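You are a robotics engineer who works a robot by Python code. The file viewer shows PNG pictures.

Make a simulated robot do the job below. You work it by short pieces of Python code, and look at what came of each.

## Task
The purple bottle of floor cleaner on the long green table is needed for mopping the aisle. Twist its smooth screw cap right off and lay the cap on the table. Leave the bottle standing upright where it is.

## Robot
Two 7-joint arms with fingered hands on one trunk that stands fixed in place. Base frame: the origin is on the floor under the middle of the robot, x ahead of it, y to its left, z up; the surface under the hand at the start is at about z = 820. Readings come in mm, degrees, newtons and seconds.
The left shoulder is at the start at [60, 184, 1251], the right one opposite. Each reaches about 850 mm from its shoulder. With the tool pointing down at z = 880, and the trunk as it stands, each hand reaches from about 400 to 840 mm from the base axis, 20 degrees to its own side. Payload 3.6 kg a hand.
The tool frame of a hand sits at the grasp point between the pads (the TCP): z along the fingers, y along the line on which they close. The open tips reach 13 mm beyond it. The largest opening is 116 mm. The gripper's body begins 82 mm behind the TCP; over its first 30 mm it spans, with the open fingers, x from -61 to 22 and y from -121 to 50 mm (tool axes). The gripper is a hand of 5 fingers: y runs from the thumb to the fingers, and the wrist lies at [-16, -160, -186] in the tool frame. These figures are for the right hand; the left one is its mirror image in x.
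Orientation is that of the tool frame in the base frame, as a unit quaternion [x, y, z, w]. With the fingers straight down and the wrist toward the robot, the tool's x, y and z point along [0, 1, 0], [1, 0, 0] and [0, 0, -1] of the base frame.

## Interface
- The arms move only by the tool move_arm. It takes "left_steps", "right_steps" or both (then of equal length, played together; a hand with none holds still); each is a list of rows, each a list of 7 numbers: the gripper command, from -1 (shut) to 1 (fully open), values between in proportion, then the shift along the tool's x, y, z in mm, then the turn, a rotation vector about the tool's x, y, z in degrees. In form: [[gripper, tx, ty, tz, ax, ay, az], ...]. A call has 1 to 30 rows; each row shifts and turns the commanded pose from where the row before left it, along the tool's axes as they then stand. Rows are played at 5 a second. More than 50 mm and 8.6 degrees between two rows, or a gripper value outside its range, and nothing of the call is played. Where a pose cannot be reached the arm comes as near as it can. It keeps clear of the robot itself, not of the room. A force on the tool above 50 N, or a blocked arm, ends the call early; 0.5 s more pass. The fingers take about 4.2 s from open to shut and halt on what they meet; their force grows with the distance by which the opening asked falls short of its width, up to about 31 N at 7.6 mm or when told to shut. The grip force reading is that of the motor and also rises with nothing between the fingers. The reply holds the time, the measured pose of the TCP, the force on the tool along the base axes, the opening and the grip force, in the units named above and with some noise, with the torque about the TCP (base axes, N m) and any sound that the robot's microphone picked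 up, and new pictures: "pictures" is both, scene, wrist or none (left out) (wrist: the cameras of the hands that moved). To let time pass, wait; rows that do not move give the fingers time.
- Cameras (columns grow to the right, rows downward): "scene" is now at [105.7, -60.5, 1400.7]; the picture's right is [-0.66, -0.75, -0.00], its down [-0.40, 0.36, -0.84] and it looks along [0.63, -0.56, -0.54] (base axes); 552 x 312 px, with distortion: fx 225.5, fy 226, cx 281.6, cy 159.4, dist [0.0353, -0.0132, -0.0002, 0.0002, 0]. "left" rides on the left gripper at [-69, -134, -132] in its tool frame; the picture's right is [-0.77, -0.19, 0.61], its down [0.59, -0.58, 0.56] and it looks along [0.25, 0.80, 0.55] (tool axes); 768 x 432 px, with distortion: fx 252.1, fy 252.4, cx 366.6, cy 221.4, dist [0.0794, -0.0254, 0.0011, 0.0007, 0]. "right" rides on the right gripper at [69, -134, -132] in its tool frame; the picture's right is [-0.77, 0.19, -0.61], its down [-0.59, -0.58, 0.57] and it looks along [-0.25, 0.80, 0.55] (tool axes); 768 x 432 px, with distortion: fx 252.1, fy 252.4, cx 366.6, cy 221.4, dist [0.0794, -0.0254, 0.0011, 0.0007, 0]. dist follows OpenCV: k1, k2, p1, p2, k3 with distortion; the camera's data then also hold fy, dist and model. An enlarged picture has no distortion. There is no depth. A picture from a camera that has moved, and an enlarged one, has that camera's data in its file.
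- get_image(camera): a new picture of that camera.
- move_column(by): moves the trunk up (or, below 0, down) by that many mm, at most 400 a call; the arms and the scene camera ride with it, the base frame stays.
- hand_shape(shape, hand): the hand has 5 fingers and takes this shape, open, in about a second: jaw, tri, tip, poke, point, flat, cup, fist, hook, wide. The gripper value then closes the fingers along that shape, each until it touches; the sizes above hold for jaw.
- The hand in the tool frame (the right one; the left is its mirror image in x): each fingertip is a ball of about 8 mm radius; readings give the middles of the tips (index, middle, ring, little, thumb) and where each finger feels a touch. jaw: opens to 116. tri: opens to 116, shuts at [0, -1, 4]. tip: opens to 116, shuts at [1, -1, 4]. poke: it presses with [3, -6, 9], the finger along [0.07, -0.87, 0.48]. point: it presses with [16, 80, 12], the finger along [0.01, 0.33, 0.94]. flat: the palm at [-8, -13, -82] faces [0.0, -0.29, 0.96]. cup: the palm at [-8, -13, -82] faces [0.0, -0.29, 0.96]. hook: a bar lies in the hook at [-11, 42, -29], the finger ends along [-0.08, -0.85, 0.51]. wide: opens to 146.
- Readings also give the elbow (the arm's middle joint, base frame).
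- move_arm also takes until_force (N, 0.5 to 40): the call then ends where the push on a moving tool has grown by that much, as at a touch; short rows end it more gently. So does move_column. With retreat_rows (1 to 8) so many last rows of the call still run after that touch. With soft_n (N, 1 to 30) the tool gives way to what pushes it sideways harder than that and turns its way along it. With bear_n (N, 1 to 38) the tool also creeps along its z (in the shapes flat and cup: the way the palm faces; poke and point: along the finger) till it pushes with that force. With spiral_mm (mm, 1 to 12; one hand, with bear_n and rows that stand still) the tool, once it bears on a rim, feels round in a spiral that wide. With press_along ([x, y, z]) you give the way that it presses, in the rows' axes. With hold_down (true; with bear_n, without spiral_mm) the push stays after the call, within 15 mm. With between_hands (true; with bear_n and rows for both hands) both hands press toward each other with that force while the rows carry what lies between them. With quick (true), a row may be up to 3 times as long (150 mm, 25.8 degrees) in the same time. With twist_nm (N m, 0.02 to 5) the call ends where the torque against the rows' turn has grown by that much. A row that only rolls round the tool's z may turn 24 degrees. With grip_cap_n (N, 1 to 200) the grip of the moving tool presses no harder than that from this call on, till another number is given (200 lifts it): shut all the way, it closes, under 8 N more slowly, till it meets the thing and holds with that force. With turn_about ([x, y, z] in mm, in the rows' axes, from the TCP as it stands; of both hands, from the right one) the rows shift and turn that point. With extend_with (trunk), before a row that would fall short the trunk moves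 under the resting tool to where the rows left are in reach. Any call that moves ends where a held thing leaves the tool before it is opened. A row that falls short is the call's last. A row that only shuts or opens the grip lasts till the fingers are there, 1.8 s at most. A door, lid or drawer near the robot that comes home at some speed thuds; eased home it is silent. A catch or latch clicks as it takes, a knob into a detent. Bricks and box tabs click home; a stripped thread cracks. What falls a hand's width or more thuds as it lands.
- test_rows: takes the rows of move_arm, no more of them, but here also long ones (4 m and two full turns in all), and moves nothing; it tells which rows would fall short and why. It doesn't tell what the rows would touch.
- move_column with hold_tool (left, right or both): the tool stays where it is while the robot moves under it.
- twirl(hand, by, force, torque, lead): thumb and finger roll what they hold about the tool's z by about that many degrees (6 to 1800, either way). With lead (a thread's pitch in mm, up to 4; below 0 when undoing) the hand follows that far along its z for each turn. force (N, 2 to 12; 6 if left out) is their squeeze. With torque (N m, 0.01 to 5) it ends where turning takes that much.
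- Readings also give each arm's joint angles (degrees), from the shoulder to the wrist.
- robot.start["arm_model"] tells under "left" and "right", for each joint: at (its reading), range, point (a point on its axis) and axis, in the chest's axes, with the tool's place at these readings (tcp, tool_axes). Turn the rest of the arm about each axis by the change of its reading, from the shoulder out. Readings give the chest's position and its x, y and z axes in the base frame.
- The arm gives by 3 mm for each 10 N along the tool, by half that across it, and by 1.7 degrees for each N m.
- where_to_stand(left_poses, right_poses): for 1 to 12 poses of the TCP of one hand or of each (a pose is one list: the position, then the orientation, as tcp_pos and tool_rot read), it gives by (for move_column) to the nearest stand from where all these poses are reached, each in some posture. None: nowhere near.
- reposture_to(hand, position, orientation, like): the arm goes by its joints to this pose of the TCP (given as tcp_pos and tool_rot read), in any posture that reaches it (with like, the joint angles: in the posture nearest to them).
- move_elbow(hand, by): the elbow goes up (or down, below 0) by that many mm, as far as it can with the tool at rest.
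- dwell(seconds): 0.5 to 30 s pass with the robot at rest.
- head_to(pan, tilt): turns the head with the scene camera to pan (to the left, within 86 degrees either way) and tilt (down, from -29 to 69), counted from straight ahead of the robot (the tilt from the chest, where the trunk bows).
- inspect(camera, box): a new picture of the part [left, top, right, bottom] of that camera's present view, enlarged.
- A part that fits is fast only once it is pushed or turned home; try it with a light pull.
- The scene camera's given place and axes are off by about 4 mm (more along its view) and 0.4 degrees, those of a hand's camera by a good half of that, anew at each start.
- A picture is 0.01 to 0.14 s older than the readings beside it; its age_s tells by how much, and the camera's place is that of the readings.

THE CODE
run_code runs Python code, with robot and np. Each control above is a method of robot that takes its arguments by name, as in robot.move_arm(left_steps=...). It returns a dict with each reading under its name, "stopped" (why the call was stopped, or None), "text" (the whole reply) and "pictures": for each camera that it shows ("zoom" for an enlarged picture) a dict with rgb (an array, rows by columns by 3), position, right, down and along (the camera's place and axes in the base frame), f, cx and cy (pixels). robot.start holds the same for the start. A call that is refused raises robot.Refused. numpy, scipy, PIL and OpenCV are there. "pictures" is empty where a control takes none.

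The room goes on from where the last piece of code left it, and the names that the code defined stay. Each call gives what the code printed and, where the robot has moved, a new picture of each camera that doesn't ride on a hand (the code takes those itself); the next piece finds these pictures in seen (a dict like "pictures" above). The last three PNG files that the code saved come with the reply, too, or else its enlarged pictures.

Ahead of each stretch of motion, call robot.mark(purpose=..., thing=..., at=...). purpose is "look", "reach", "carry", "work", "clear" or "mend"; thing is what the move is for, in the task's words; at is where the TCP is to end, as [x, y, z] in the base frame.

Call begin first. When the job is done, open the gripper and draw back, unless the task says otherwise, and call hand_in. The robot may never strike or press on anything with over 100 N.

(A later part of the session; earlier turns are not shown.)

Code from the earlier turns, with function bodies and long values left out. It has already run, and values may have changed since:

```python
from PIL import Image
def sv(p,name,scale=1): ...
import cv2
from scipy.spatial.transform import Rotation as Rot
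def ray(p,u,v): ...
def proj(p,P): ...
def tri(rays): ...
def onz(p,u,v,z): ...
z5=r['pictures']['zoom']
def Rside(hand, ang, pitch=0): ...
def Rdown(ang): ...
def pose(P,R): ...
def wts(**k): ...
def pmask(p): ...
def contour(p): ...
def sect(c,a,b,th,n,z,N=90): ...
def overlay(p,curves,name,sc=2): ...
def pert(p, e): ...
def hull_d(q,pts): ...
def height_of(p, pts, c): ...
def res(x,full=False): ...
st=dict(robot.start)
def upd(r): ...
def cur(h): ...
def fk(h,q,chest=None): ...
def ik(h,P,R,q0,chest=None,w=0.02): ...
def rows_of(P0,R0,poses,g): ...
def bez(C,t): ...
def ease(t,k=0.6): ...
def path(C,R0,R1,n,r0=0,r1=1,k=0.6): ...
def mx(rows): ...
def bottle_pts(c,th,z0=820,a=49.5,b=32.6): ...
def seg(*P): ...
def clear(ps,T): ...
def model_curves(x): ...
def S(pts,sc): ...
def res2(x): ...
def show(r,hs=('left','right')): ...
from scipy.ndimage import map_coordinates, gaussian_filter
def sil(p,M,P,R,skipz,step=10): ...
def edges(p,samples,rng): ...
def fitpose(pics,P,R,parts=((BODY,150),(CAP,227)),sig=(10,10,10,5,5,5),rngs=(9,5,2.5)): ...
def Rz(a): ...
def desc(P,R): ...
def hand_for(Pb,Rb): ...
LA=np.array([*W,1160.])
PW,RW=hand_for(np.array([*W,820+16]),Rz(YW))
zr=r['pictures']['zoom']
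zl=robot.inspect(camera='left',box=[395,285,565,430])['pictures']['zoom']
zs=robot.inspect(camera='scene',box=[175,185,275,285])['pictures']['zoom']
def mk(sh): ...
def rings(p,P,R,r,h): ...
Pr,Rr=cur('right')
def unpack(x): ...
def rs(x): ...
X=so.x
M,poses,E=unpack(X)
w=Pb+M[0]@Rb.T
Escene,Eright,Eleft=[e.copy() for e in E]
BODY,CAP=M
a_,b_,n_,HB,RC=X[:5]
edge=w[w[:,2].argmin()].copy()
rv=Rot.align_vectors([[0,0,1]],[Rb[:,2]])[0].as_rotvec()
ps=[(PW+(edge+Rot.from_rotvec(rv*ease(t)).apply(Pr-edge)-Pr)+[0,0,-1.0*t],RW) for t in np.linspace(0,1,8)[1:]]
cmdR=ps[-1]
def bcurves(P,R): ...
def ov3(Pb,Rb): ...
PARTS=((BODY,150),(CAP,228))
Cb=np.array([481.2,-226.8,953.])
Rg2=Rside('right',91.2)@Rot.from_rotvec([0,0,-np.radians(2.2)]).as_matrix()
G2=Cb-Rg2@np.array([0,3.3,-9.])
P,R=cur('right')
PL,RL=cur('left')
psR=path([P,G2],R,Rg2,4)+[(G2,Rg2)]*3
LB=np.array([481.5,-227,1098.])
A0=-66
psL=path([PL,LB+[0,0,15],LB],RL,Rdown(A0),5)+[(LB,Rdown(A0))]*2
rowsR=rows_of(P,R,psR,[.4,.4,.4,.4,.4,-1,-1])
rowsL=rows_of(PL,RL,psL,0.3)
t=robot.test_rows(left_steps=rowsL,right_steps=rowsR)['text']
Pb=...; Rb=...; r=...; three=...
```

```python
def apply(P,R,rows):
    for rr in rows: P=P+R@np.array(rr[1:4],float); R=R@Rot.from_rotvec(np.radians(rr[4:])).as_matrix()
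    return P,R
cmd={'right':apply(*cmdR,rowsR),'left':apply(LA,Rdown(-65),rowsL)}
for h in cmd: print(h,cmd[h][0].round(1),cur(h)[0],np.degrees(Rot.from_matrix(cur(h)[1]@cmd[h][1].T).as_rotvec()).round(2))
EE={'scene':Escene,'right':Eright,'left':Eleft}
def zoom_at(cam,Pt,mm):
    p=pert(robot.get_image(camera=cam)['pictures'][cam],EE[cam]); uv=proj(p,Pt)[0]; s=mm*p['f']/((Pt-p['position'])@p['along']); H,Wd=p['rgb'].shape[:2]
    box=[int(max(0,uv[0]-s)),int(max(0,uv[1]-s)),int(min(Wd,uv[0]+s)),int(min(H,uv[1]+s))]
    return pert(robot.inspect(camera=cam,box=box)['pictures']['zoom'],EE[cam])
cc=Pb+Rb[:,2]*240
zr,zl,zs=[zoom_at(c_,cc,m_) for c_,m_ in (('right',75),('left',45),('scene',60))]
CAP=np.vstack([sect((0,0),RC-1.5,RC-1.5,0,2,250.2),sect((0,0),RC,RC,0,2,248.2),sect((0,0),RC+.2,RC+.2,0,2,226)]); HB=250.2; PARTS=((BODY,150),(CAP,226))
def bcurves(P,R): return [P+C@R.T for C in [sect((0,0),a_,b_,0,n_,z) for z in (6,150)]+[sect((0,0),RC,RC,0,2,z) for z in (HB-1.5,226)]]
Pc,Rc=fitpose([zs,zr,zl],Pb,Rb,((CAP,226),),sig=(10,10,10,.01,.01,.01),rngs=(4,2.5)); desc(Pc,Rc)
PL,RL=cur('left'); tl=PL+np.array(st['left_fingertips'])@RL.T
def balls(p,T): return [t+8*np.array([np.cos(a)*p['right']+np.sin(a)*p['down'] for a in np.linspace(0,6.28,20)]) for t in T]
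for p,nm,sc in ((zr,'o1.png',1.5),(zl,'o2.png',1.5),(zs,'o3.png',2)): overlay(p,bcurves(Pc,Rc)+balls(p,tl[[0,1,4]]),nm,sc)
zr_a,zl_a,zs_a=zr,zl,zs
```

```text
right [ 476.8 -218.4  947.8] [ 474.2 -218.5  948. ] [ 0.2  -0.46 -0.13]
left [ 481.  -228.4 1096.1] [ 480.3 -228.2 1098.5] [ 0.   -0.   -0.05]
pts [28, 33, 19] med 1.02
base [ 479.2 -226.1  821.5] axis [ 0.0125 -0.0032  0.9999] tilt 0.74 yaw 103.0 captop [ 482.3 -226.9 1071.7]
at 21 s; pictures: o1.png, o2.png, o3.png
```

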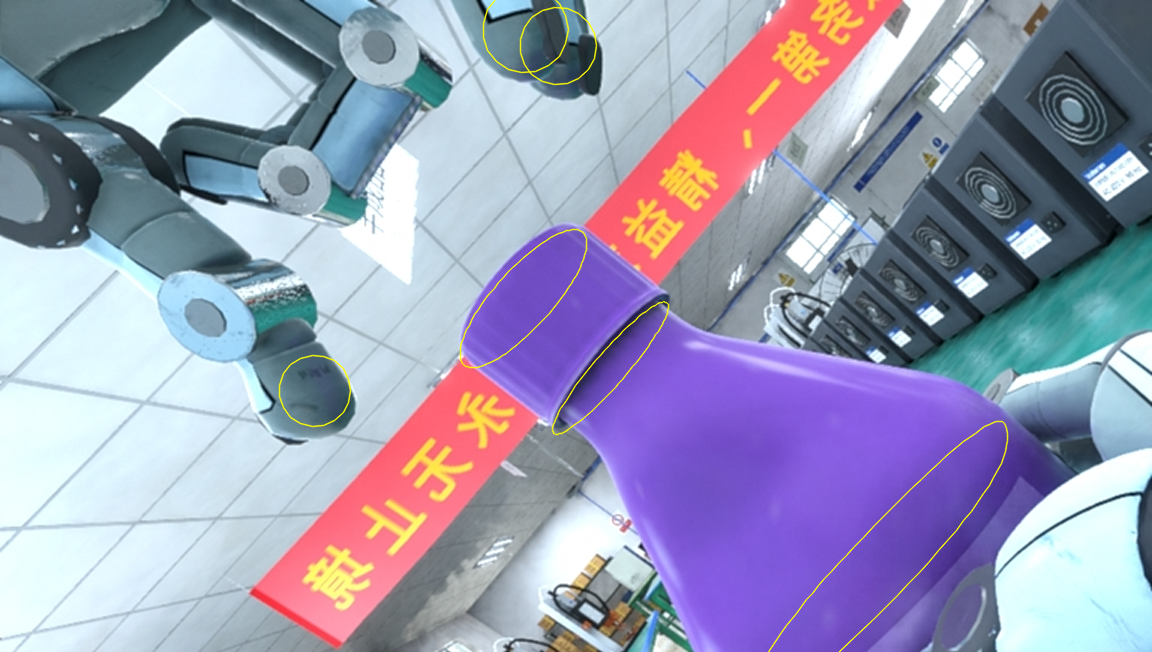

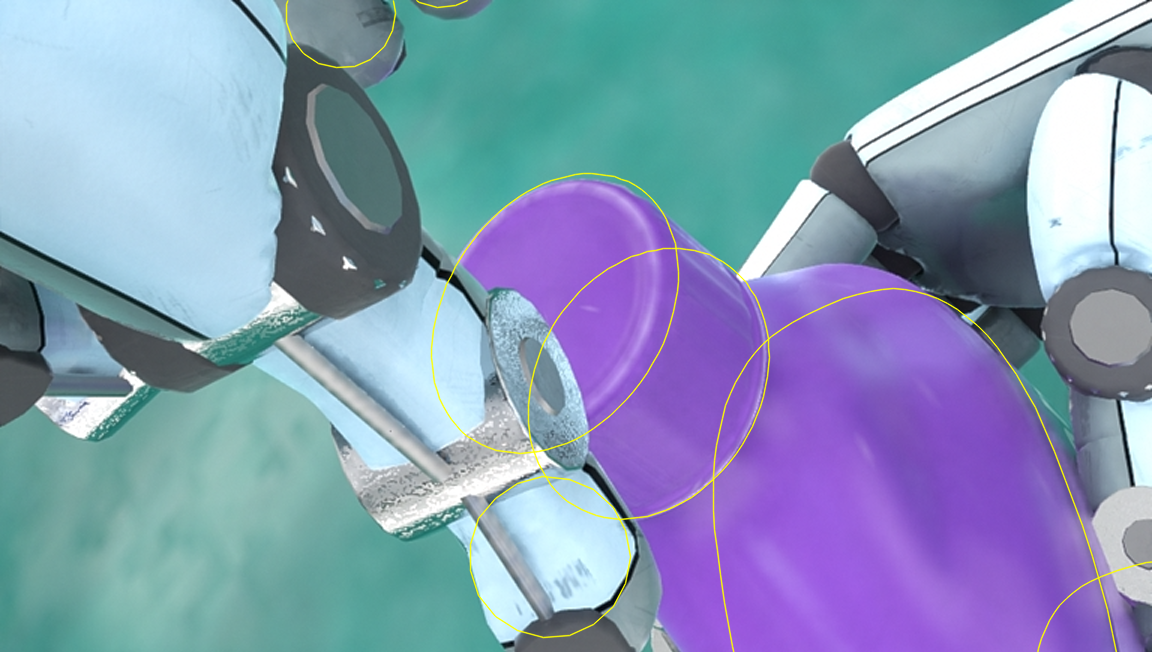

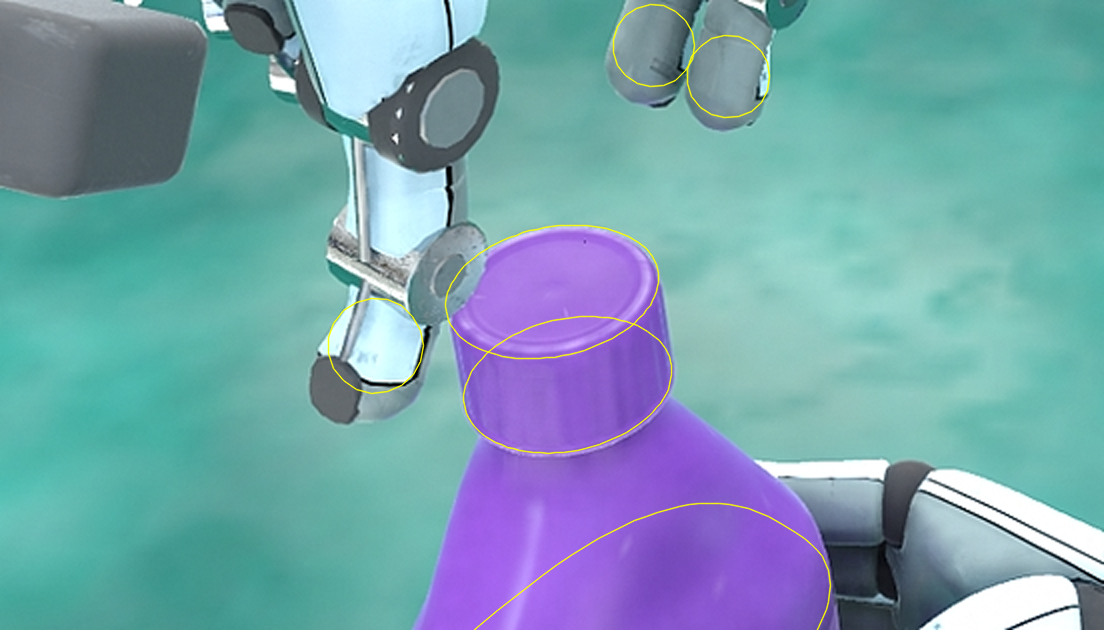

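```python
def go(left=None,right=None,**k):
    kw={}
    if left is not None: kw['left_steps']=left
    if right is not None: kw['right_steps']=right
    r=upd(robot.move_arm(**kw,**k))
    for h,rows in (('left',left),('right',right)):
        if rows is not None: cmd[h]=apply(*cmd[h],rows) if r['stopped'] is None else cur(h)
    return r
CG=np.array([482.3,-226.9,1066.])
PL,RL=cur('left')
rows=rows_of(PL,RL,path([PL,CG+[0,0,12],CG],RL,RL,4),[0.3,0.2,0.1,0.0])+[[-1,0,0,0,0,0,0]]*3
robot.mark(purpose='reach',thing='screw cap',at=[float(v) for v in CG])
r=go(left=rows); show(r)
def look(mm=(60,45,60)):
    global zr,zl,zs
    zr,zl,zs=[zoom_at(c_,cc,m_) for c_,m_ in zip(('right','left','scene'),mm)]
    for p,nm,sc in ((zr,'o1.png',1.3),(zl,'o2.png',1.3),(zs,'o3.png',1.8)): overlay(p,bcurves(Pc,Rc),nm,sc)
look()
print(robot.test_rows(left_steps=[[-1,0,0,-0.06,0,0,-6]]*20)['text'])
```

```text
stopped: None
clock: 24.2
left_tcp_pos: [483.0, -225.8, 1065.5]
left_tool_rot: [0.979, 0.204, 0.0, 0.004]
left_ft_force: [0.0, 0.7, 0.5]
left_mean force: [-0.61, 0.82, 0.24]
left_ft_torque: [-0.26, -0.08, -0.05]
left_finger_gap: 29.8
left_gripper_force: 31.4
left_shape: tri
left_fingertips: [[-9.1, 24.5, 3.6], [10.6, 26.6, 3.9], [24.7, -27.8, -61.4], [37.0, -27.4, -68.5], [-0.6, -22.9, 5.0]]
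left_touch: [[-7.2, 21.0, 4.2], [8.8, 21.7, 5.0], -, -, [-0.4, -15.7, -6.6]]
left_joint angles: [90.4, 27.6, -70.3, 93.9, -108.4, 46.6, -155.4]
left_elbow: [375.3, 208.5, 1240.2]
right_tcp_pos: [475.6, -218.5, 947.0]
right_tool_rot: [0.489, 0.519, 0.496, -0.496]
right_ft_force: [1.0, -1.1, 1.1]
right_mean force: [0.78, -0.72, 0.73]
right_ft_torque: [0.07, -0.12, 0.06]
right_finger_gap: 62.4
right_gripper_force: 31.1
right_shape: jaw
right_fingertips: [[7.6, 40.8, 5.0], [-9.7, 41.2, 4.6], [-28.6, 41.6, 0.2], [-43.9, 42.8, -16.5], [0.3, -35.5, 5.6]]
right_touch: [[9.2, 36.6, 2.0], [-10.2, 35.8, 2.6], [-28.6, 37.5, -1.8], [-43.8, 38.8, -19.1], [3.2, -21.5, -13.6]]
right_joint angles: [2.5, 14.7, 26.3, 91.8, 101.9, -68.1, 5.2]
right_elbow: [60.4, -282.4, 925.1]
left joints allow a turn about the tool's z of: [0.0, -90.0]
chest position: [22.0, 0.1, 1224.6]
left hand would fall short: row 16, 17, 18, 19, 20 (row 16: the arm would meet the robot's body; short by 1.0 mm and 3.0 degrees; no clear posture reaches the last pose from here; it does with the tool turned by [-30.0, -5.0, 0.0] degrees about the base axes; with extend_with the robot looks for a place from which the rows are in reach)
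left fingertips at the last pose, as now bent (base frame): [[505.0, -211.0, 1063.0], [490.0, -199.0, 1063.0], [446.0, -234.0, 1128.0], [436.0, -227.0, 1136.0], [469.0, -245.0, 1062.0]]
at 24 s; pictures: scene, o1.png, o2.png, o3.png
```

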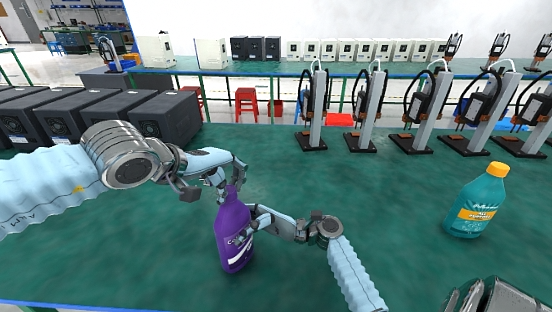

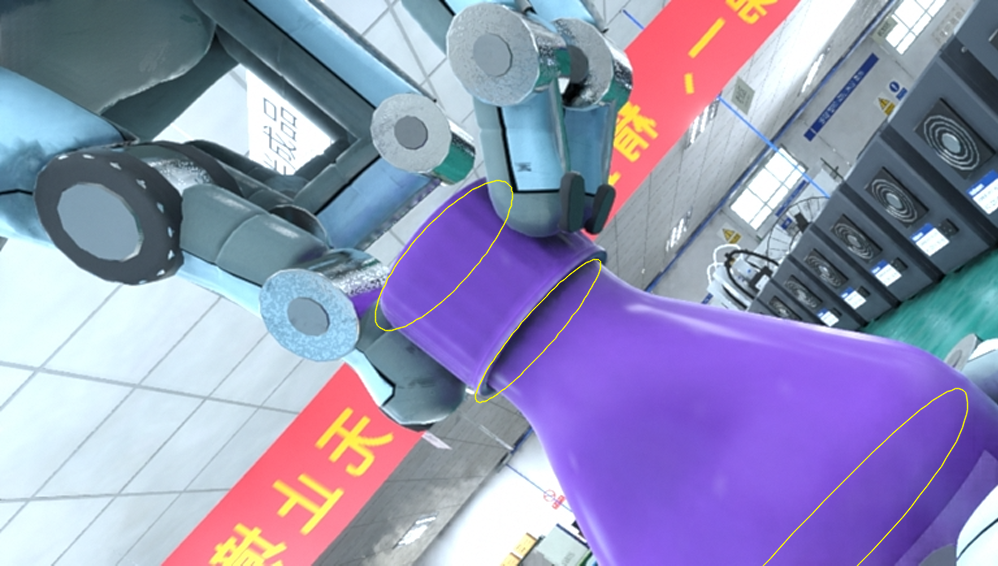

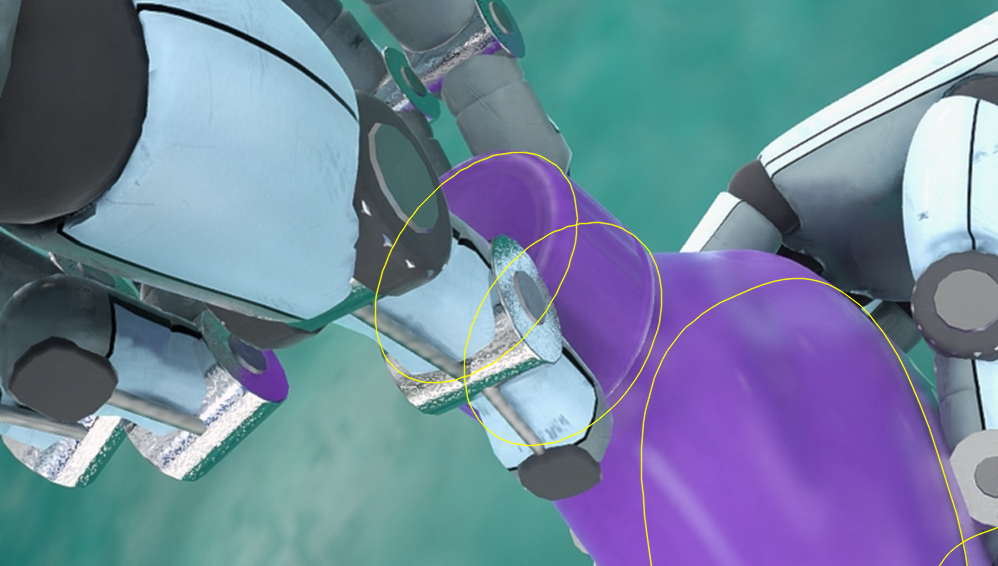

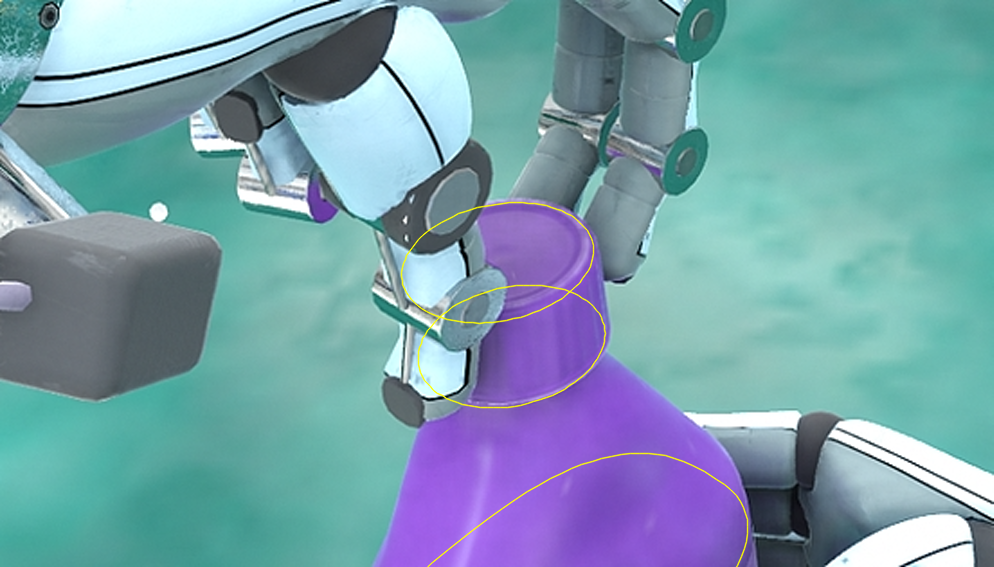

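```python
def twist_rows(total,n,g,ctr=(0.5,3.2,0),rise=0.0,k=0.5):
    out=[]; c=np.array(ctr,float); g=np.broadcast_to(g,(n,))
    for i in range(n):
        f=ease((i+1)/n,k)-ease(i/n,k); a=-total*f
        t=c-Rz(a)@c; out.append([float(g[i]),float(t[0]),float(t[1]),float(-rise*f),0,0,float(a)])
    return out
robot.mark(purpose='work',thing='screw cap',at=[482.,-229.,1066.])
r=go(left=twist_rows(85,13,-1,rise=0.7),twist_nm=1.2); show(r)
look()
```

```text
stopped: stopped in row 13 (left hand): the held thing left the tool; the commanded pose is now the measured one
clock: 27.7
left_tcp_pos: [487.7, -230.7, 1068.3]
left_tool_rot: [0.581, 0.814, 0.001, 0.01]
left_ft_force: [3.7, -1.2, -1.9]
left_ft_torque: [-0.06, -0.04, -0.05]
left_finger_gap: 9.4
left_gripper_force: 31.2
left_shape: tri
left_fingertips: [[-8.7, 7.1, 2.7], [9.3, 7.2, 2.9], [26.0, -25.0, -65.1], [38.5, -27.5, -72.4], [-0.1, -0.3, -2.8]]
left_touch: [-, [11.5, 3.4, 7.4], -, -, -]
left_joint angles: [112.6, -3.4, -81.8, 70.7, -119.9, 99.9, -65.8]
left_elbow: [324.6, 20.8, 1297.0]
right_tcp_pos: [470.2, -209.2, 949.8]
right_tool_rot: [0.48, 0.536, 0.492, -0.49]
right_ft_force: [-3.8, 0.7, 1.3]
right_ft_torque: [-0.2, -0.34, 0.01]
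right_finger_gap: 44.6
right_gripper_force: 31.0
right_shape: jaw
right_fingertips: [[9.1, 39.1, 6.1], [-9.0, 40.3, 4.9], [-28.6, 41.6, 0.2], [-43.4, 44.1, -16.8], [0.3, -35.5, 5.6]]
right_touch: [[9.2, 34.5, 3.9], [-8.8, 34.7, 3.6], [-28.1, 35.2, -2.5], [-42.7, 39.5, -21.5], [1.6, -23.3, -14.4]]
right_joint angles: [2.1, 14.3, 25.8, 93.1, 102.1, -68.9, 3.7]
right_elbow: [56.6, -279.7, 920.7]
left joints allow a turn about the tool's z of: [80.0, 0.0]
chest position: [20.4, -0.9, 1223.5]
stopped in row 13 (left hand): the held thing left the tool; the commanded pose is now the measured one
at 30 s; pictures: scene, o1.png, o2.png, o3.png
```

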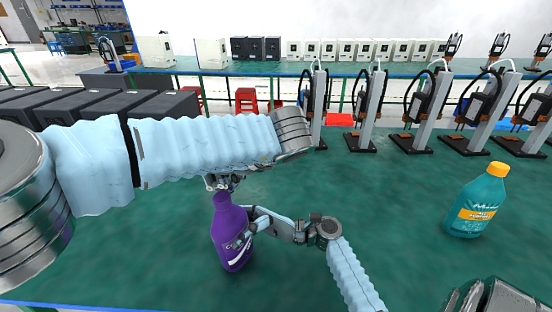

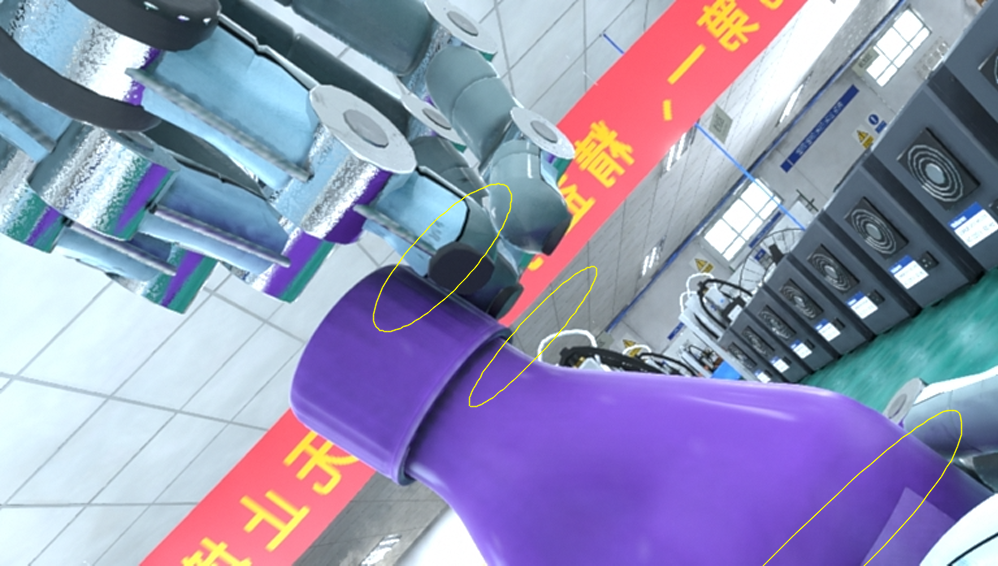

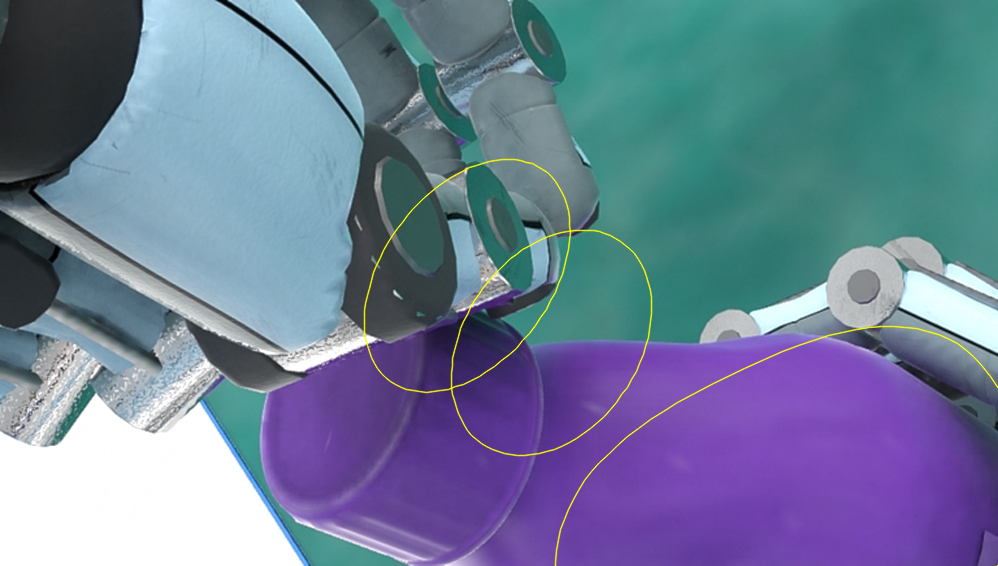

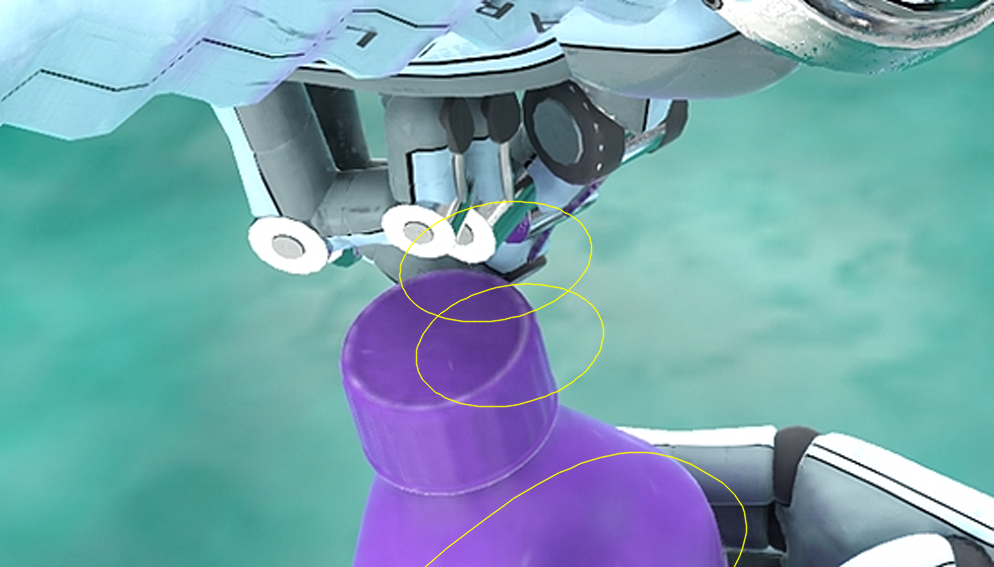

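```python
zr_b,zl_b,zs_b=zr,zl,zs
ct,e=tri([ray(zs,*S((436,340),1.8)),ray(zl,*S((343,418),1.3)),ray(zr,*S((345,335),1.3))]); print(ct,e)
three([300,220,600,432])
ax=ct-Pb; ax/=np.linalg.norm(ax); R_=Rot.align_vectors([ax],[[0,0,1]])[0].as_matrix()@Rz(104)
Pb2,Rb2=fitpose([zs,zr,zl,zs_b],ct-250*ax,R_,PARTS); desc(Pb2,Rb2)
def topview(p,P,R,h=250.2,rad=24,N=480):
    g=np.linspace(-rad,rad,N); Xg,Yg=np.meshgrid(g,-g)
    Rl=Rot.align_vectors([R[:,2]],[[0,0,1]])[0].as_matrix()
    Q=P+R[:,2]*h+np.c_[Xg.ravel(),Yg.ravel(),np.zeros(N*N)]@Rl.T
    uv=proj(p,Q).astype(np.float32); im=cv2.remap(np.ascontiguousarray(p['rgb'].astype(np.uint8)),uv[:,0].reshape(N,N),uv[:,1].reshape(N,N),cv2.INTER_CUBIC)
    gr=im.astype(float).mean(2); hp=gaussian_filter(gr,2)-gaussian_filter(gr,14)
    return np.vstack([im,np.repeat(np.clip(128+hp*16,0,255)[...,None],3,2).astype(np.uint8)])
Image.fromarray(np.hstack([topview(pert(z5,Eright),np.array([423,-636.7,820.5]),np.eye(3)),topview(zs_a,Pc,Rc),topview(zs_b,Pb2,Rb2)])).save('top.png')
overlay(zr,bcurves(Pb2,Rb2),'o1.png',1.5);overlay(zs,bcurves(Pb2,Rb2),'o3.png',2)
Pr,Rr=cur('right'); print('tcp in bottle',Rb2.T@(Pr-Pb2)); PL,RL=cur('left'); print('cap top in left tool',RL.T@(Pb2+Rb2[:,2]*250.2-PL))
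```

```text
[ 464.704186   -206.65803571 1072.54993319] [np.float64(2.4781930361030784), np.float64(2.8467665606965458), np.float64(2.8463882872144097)]
pts [70, 29, 49, 12, 15, 17, 0, 31] med 0.67
base [ 484.1 -231.6  822.8] axis [-0.062   0.1044  0.9926] tilt 6.97 yaw 104.8 captop [ 468.6 -205.5 1071.2]
tcp in bottle [ 10.18202596   3.45699626 129.23090599]
cap top in left tool [30.02203895 -9.79738144 -3.46242451]
at 33 s; pictures: top.png, o1.png, o3.png
```

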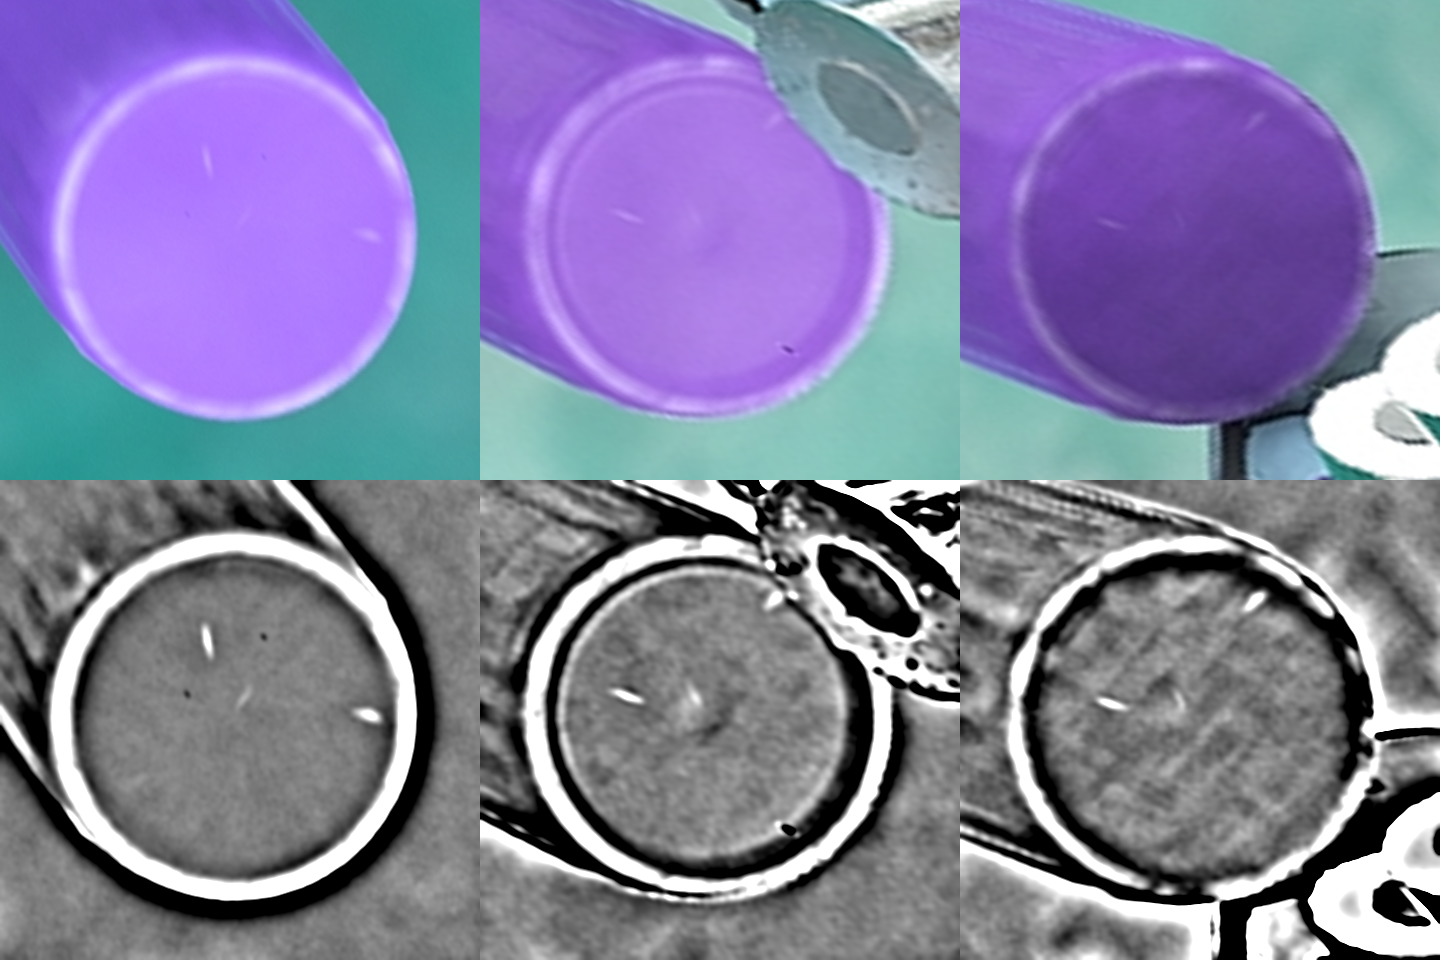

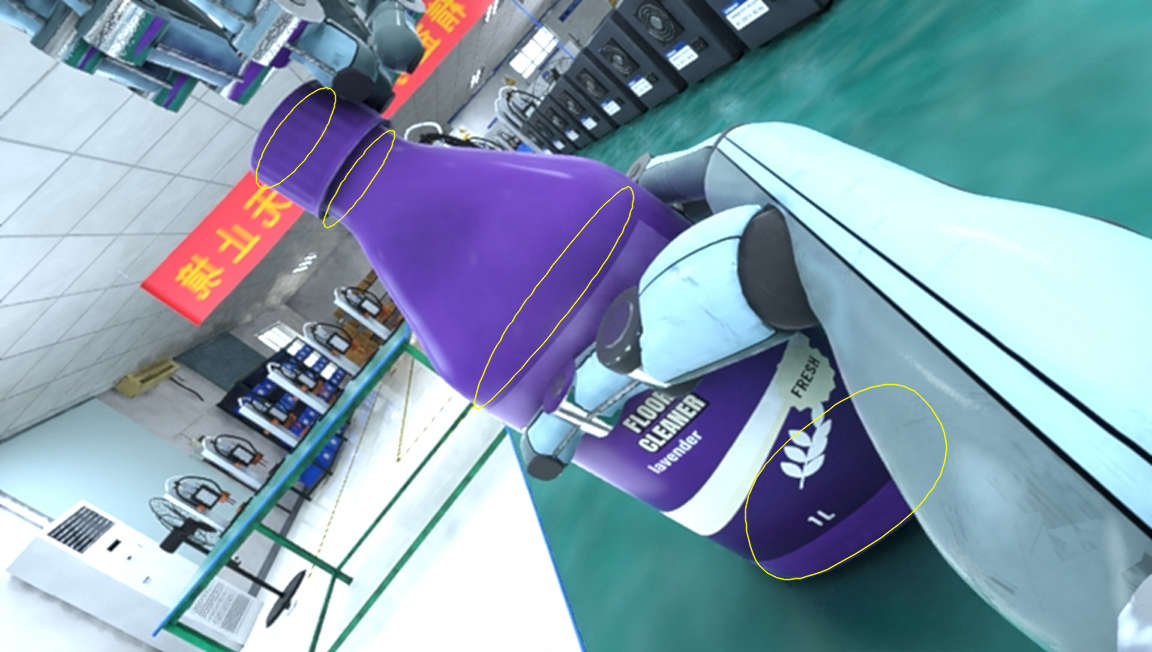

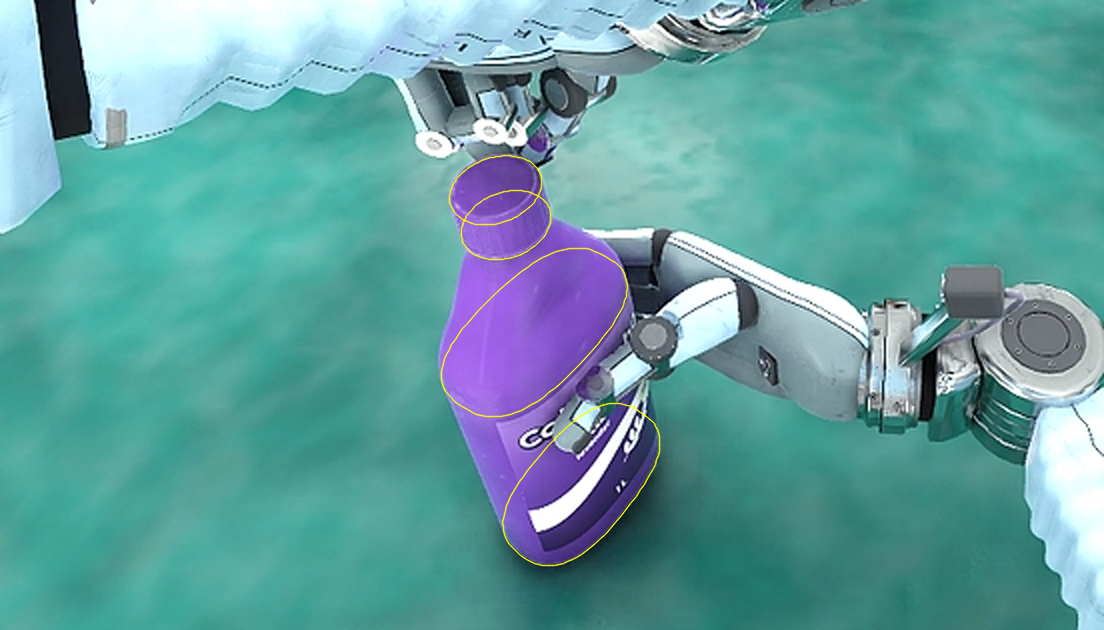

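```python
cmd['left']=cur('left')
PL,RL=cmd['left']; A0=-62
LB=np.array([482.5,-228,1096.])
ps=[(PL+[1.5,-3,6],RL),(PL+[3,-6,18],RL)]
ps+=path([ps[-1][0],ps[-1][0]+[0,0,25],LB+[0,0,5],LB],RL,Rdown(A0),12,k=0.2)
rows=rows_of(PL,RL,ps,np.r_[-1,-1,np.linspace(-0.85,0.15,10),0.15,0.15]); print(mx(rows))
robot.mark(purpose='mend',thing='screw cap',at=[float(v) for v in LB])
r=go(left=rows); show(r)
three([340,220,560,410])
Pb,Rb=fitpose([zs,zr,zl],np.array([482,-229,821.]),Rot.align_vectors([[-0.02,0.04,1]],[[0,0,1]])[0].as_matrix()@Rz(104),PARTS,rngs=(14,9,5,2.5)); desc(Pb,Rb); ov3(Pb,Rb)
```

```text
(np.float64(12.5), np.float64(8.1))
stopped: None
clock: 36.5
left_tcp_pos: [480.6, -227.2, 1095.9]
left_tool_rot: [0.971, 0.239, -0.003, -0.003]
left_ft_force: [-0.5, 0.3, 0.4]
left_ft_torque: [0.01, 0.02, 0.04]
left_finger_gap: 65.7
left_gripper_force: 0.1
left_shape: tri
left_fingertips: [[-9.7, 41.6, 5.6], [9.9, 40.8, 5.9], [25.3, -27.2, -50.6], [37.8, -28.8, -59.6], [0.2, -42.2, 4.6]]
left_joint angles: [106.6, 30.8, -84.6, 95.1, -101.5, 37.5, -143.2]
left_elbow: [365.1, 201.5, 1329.1]
right_tcp_pos: [470.8, -211.4, 949.7]
right_tool_rot: [0.483, 0.531, 0.492, -0.494]
right_ft_force: [1.6, -1.6, 1.7]
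right_ft_torque: [-0.06, 0.05, 0.01]
right_finger_gap: 62.5
right_gripper_force: 31.5
right_shape: jaw
right_fingertips: [[9.4, 41.0, 6.1], [-10.8, 41.4, 4.5], [-28.6, 41.6, 0.2], [-42.6, 44.5, -16.9], [1.6, -34.7, 5.7]]
right_touch: [[8.5, 36.9, 3.8], [-9.5, 36.0, 3.2], [-29.0, 37.1, -2.2], [-43.0, 40.3, -22.8], [2.3, -20.9, -14.2]]
right_joint angles: [2.2, 14.5, 25.8, 92.8, 102.0, -68.6, 4.5]
right_elbow: [58.0, -284.0, 924.5]
left joints allow a turn about the tool's z of: [0.0, -80.0]
chest position: [20.4, -0.9, 1223.7]
pts [76, 18, 51, 29, 37, 12] med 0.78
base [ 480.7 -229.1  824.1] axis [-0.0228  0.0691  0.9974] tilt 4.17 yaw 103.1 captop [ 475.  -211.8 1073.7]
at 36 s; pictures: scene, o1.png, o2.png, o3.png
```

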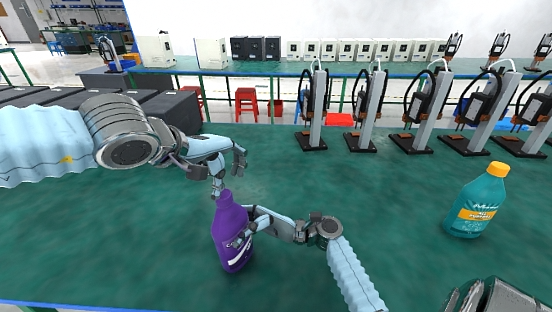

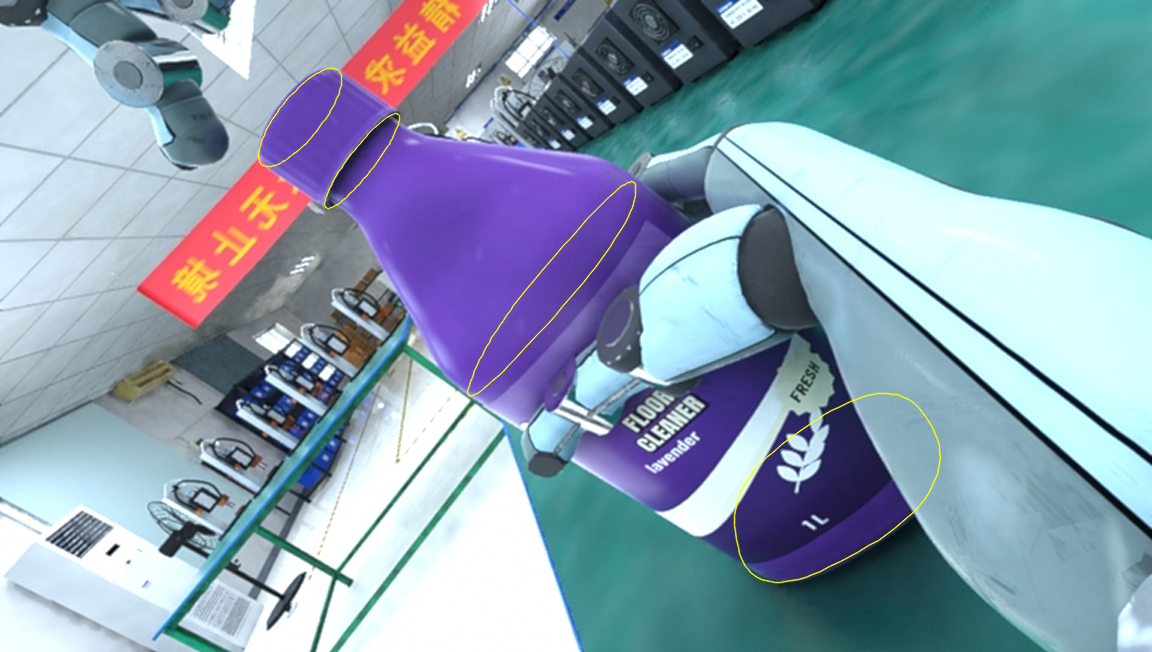

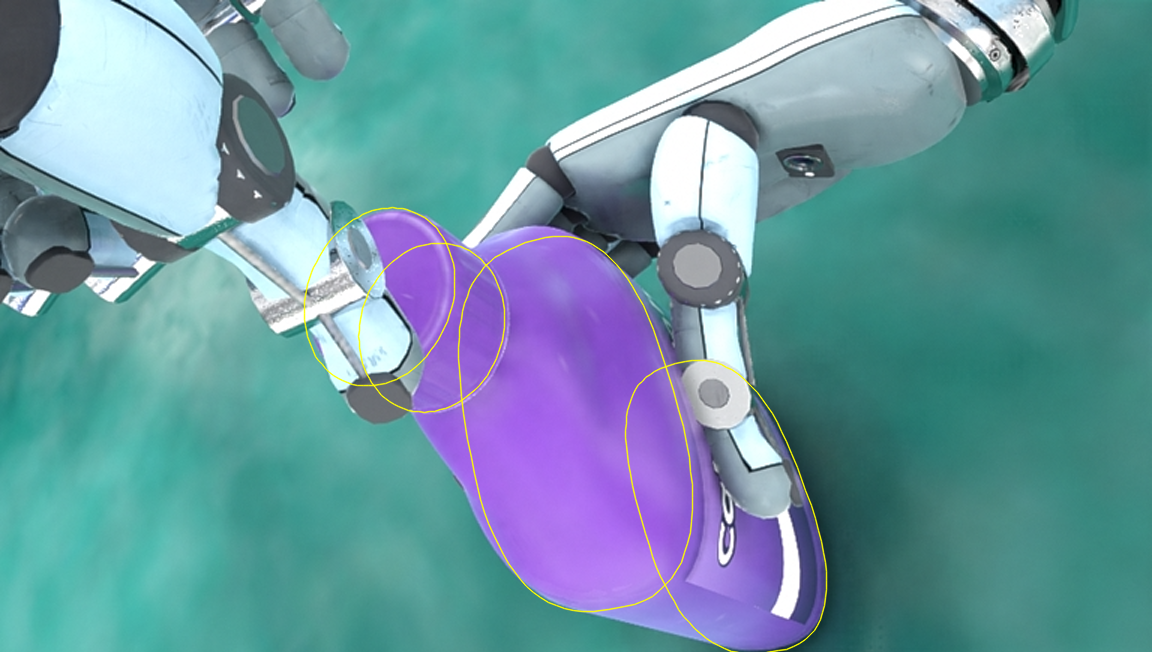

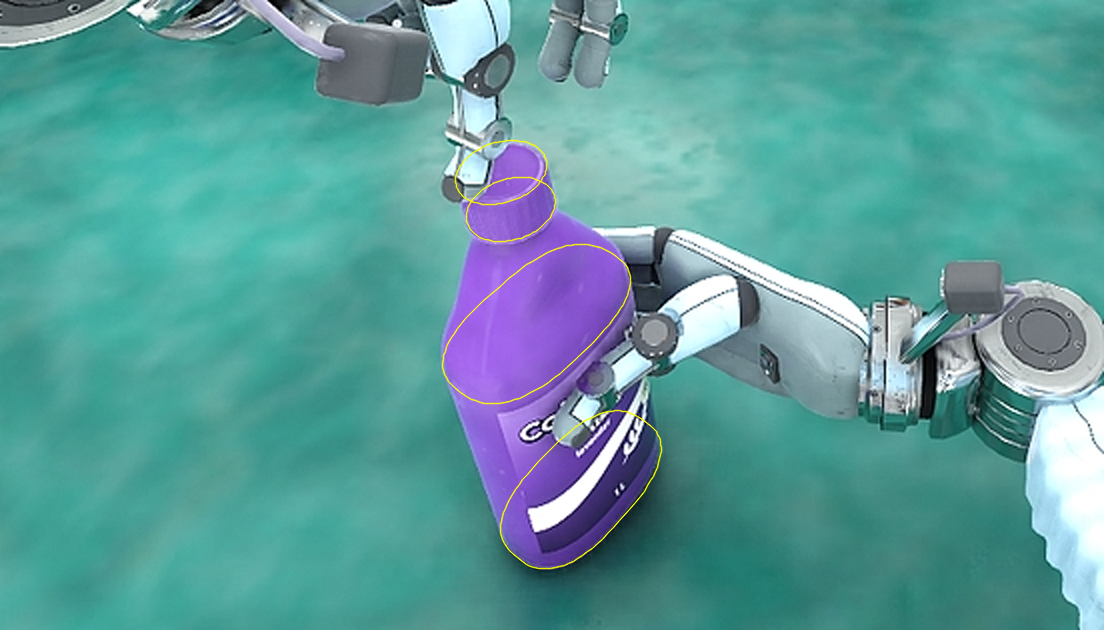

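```python
P,R=cmd['right']; T_=np.array([475.5,-220.8,945.])
robot.mark(purpose='mend',thing='purple bottle of floor cleaner',at=[float(v) for v in T_])
r=go(right=rows_of(P,R,path([P,T_],R,R,3),-1)); show(r,['right'])
three([340,220,560,410])
Pb,Rb=fitpose([zs,zr,zl],np.array([481,-229,821.]),Rz(103),PARTS,rngs=(14,9,5,2.5)); desc(Pb,Rb)
cc=Pb+Rb[:,2]*240
zr,zl,zs=[zoom_at(c_,cc,m_) for c_,m_ in (('right',75),('left',45),('scene',60))]
Pc,Rc=fitpose([zs,zr,zl],Pb,Rb,((CAP,226),),sig=(10,10,10,.01,.01,.01),rngs=(4,2.5)); desc(Pc,Rc); ov3(Pc,Rc)
print(cur('left')[0],cmd['left'][0])
```

```text
stopped: None
clock: 37.4
right_tcp_pos: [469.4, -214.4, 948.0]
right_tool_rot: [0.48, 0.531, 0.495, -0.493]
right_ft_force: [2.6, -1.9, 6.2]
right_ft_torque: [0.06, -0.09, -0.04]
right_finger_gap: 62.5
right_gripper_force: 31.6
right_shape: jaw
right_fingertips: [[8.9, 40.9, 5.2], [-8.7, 40.8, 5.3], [-27.8, 43.8, 0.2], [-42.6, 44.5, -16.9], [1.6, -34.7, 5.7]]
right_touch: [[9.3, 37.0, 4.1], [-9.2, 36.7, 2.8], [-28.0, 37.5, -0.9], [-42.8, 40.2, -22.0], [2.6, -20.7, -14.0]]
right_joint angles: [2.2, 14.5, 26.3, 92.1, 102.7, -69.1, 3.6]
right_elbow: [60.8, -283.3, 922.6]
right joints allow a turn about the tool's z of: [130.0, -60.0]
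chest position: [20.1, -0.8, 1223.8]
pts [77, 22, 54, 31, 35, 16] med 0.99
base [ 480.1 -229.1  823.5] axis [-0.0291  0.0415  0.9987] tilt 2.9 yaw 101.4 captop [ 472.8 -218.7 1073.4]
pts [21, 34, 15] med 0.63
base [ 480.  -229.1  823.4] axis [-0.0291  0.0415  0.9987] tilt 2.9 yaw 101.4 captop [ 472.8 -218.7 1073.3]
[ 480.5 -227.  1095.7] [ 482.5 -228.  1096. ]
at 37 s; pictures: scene, o1.png, o2.png, o3.png
```

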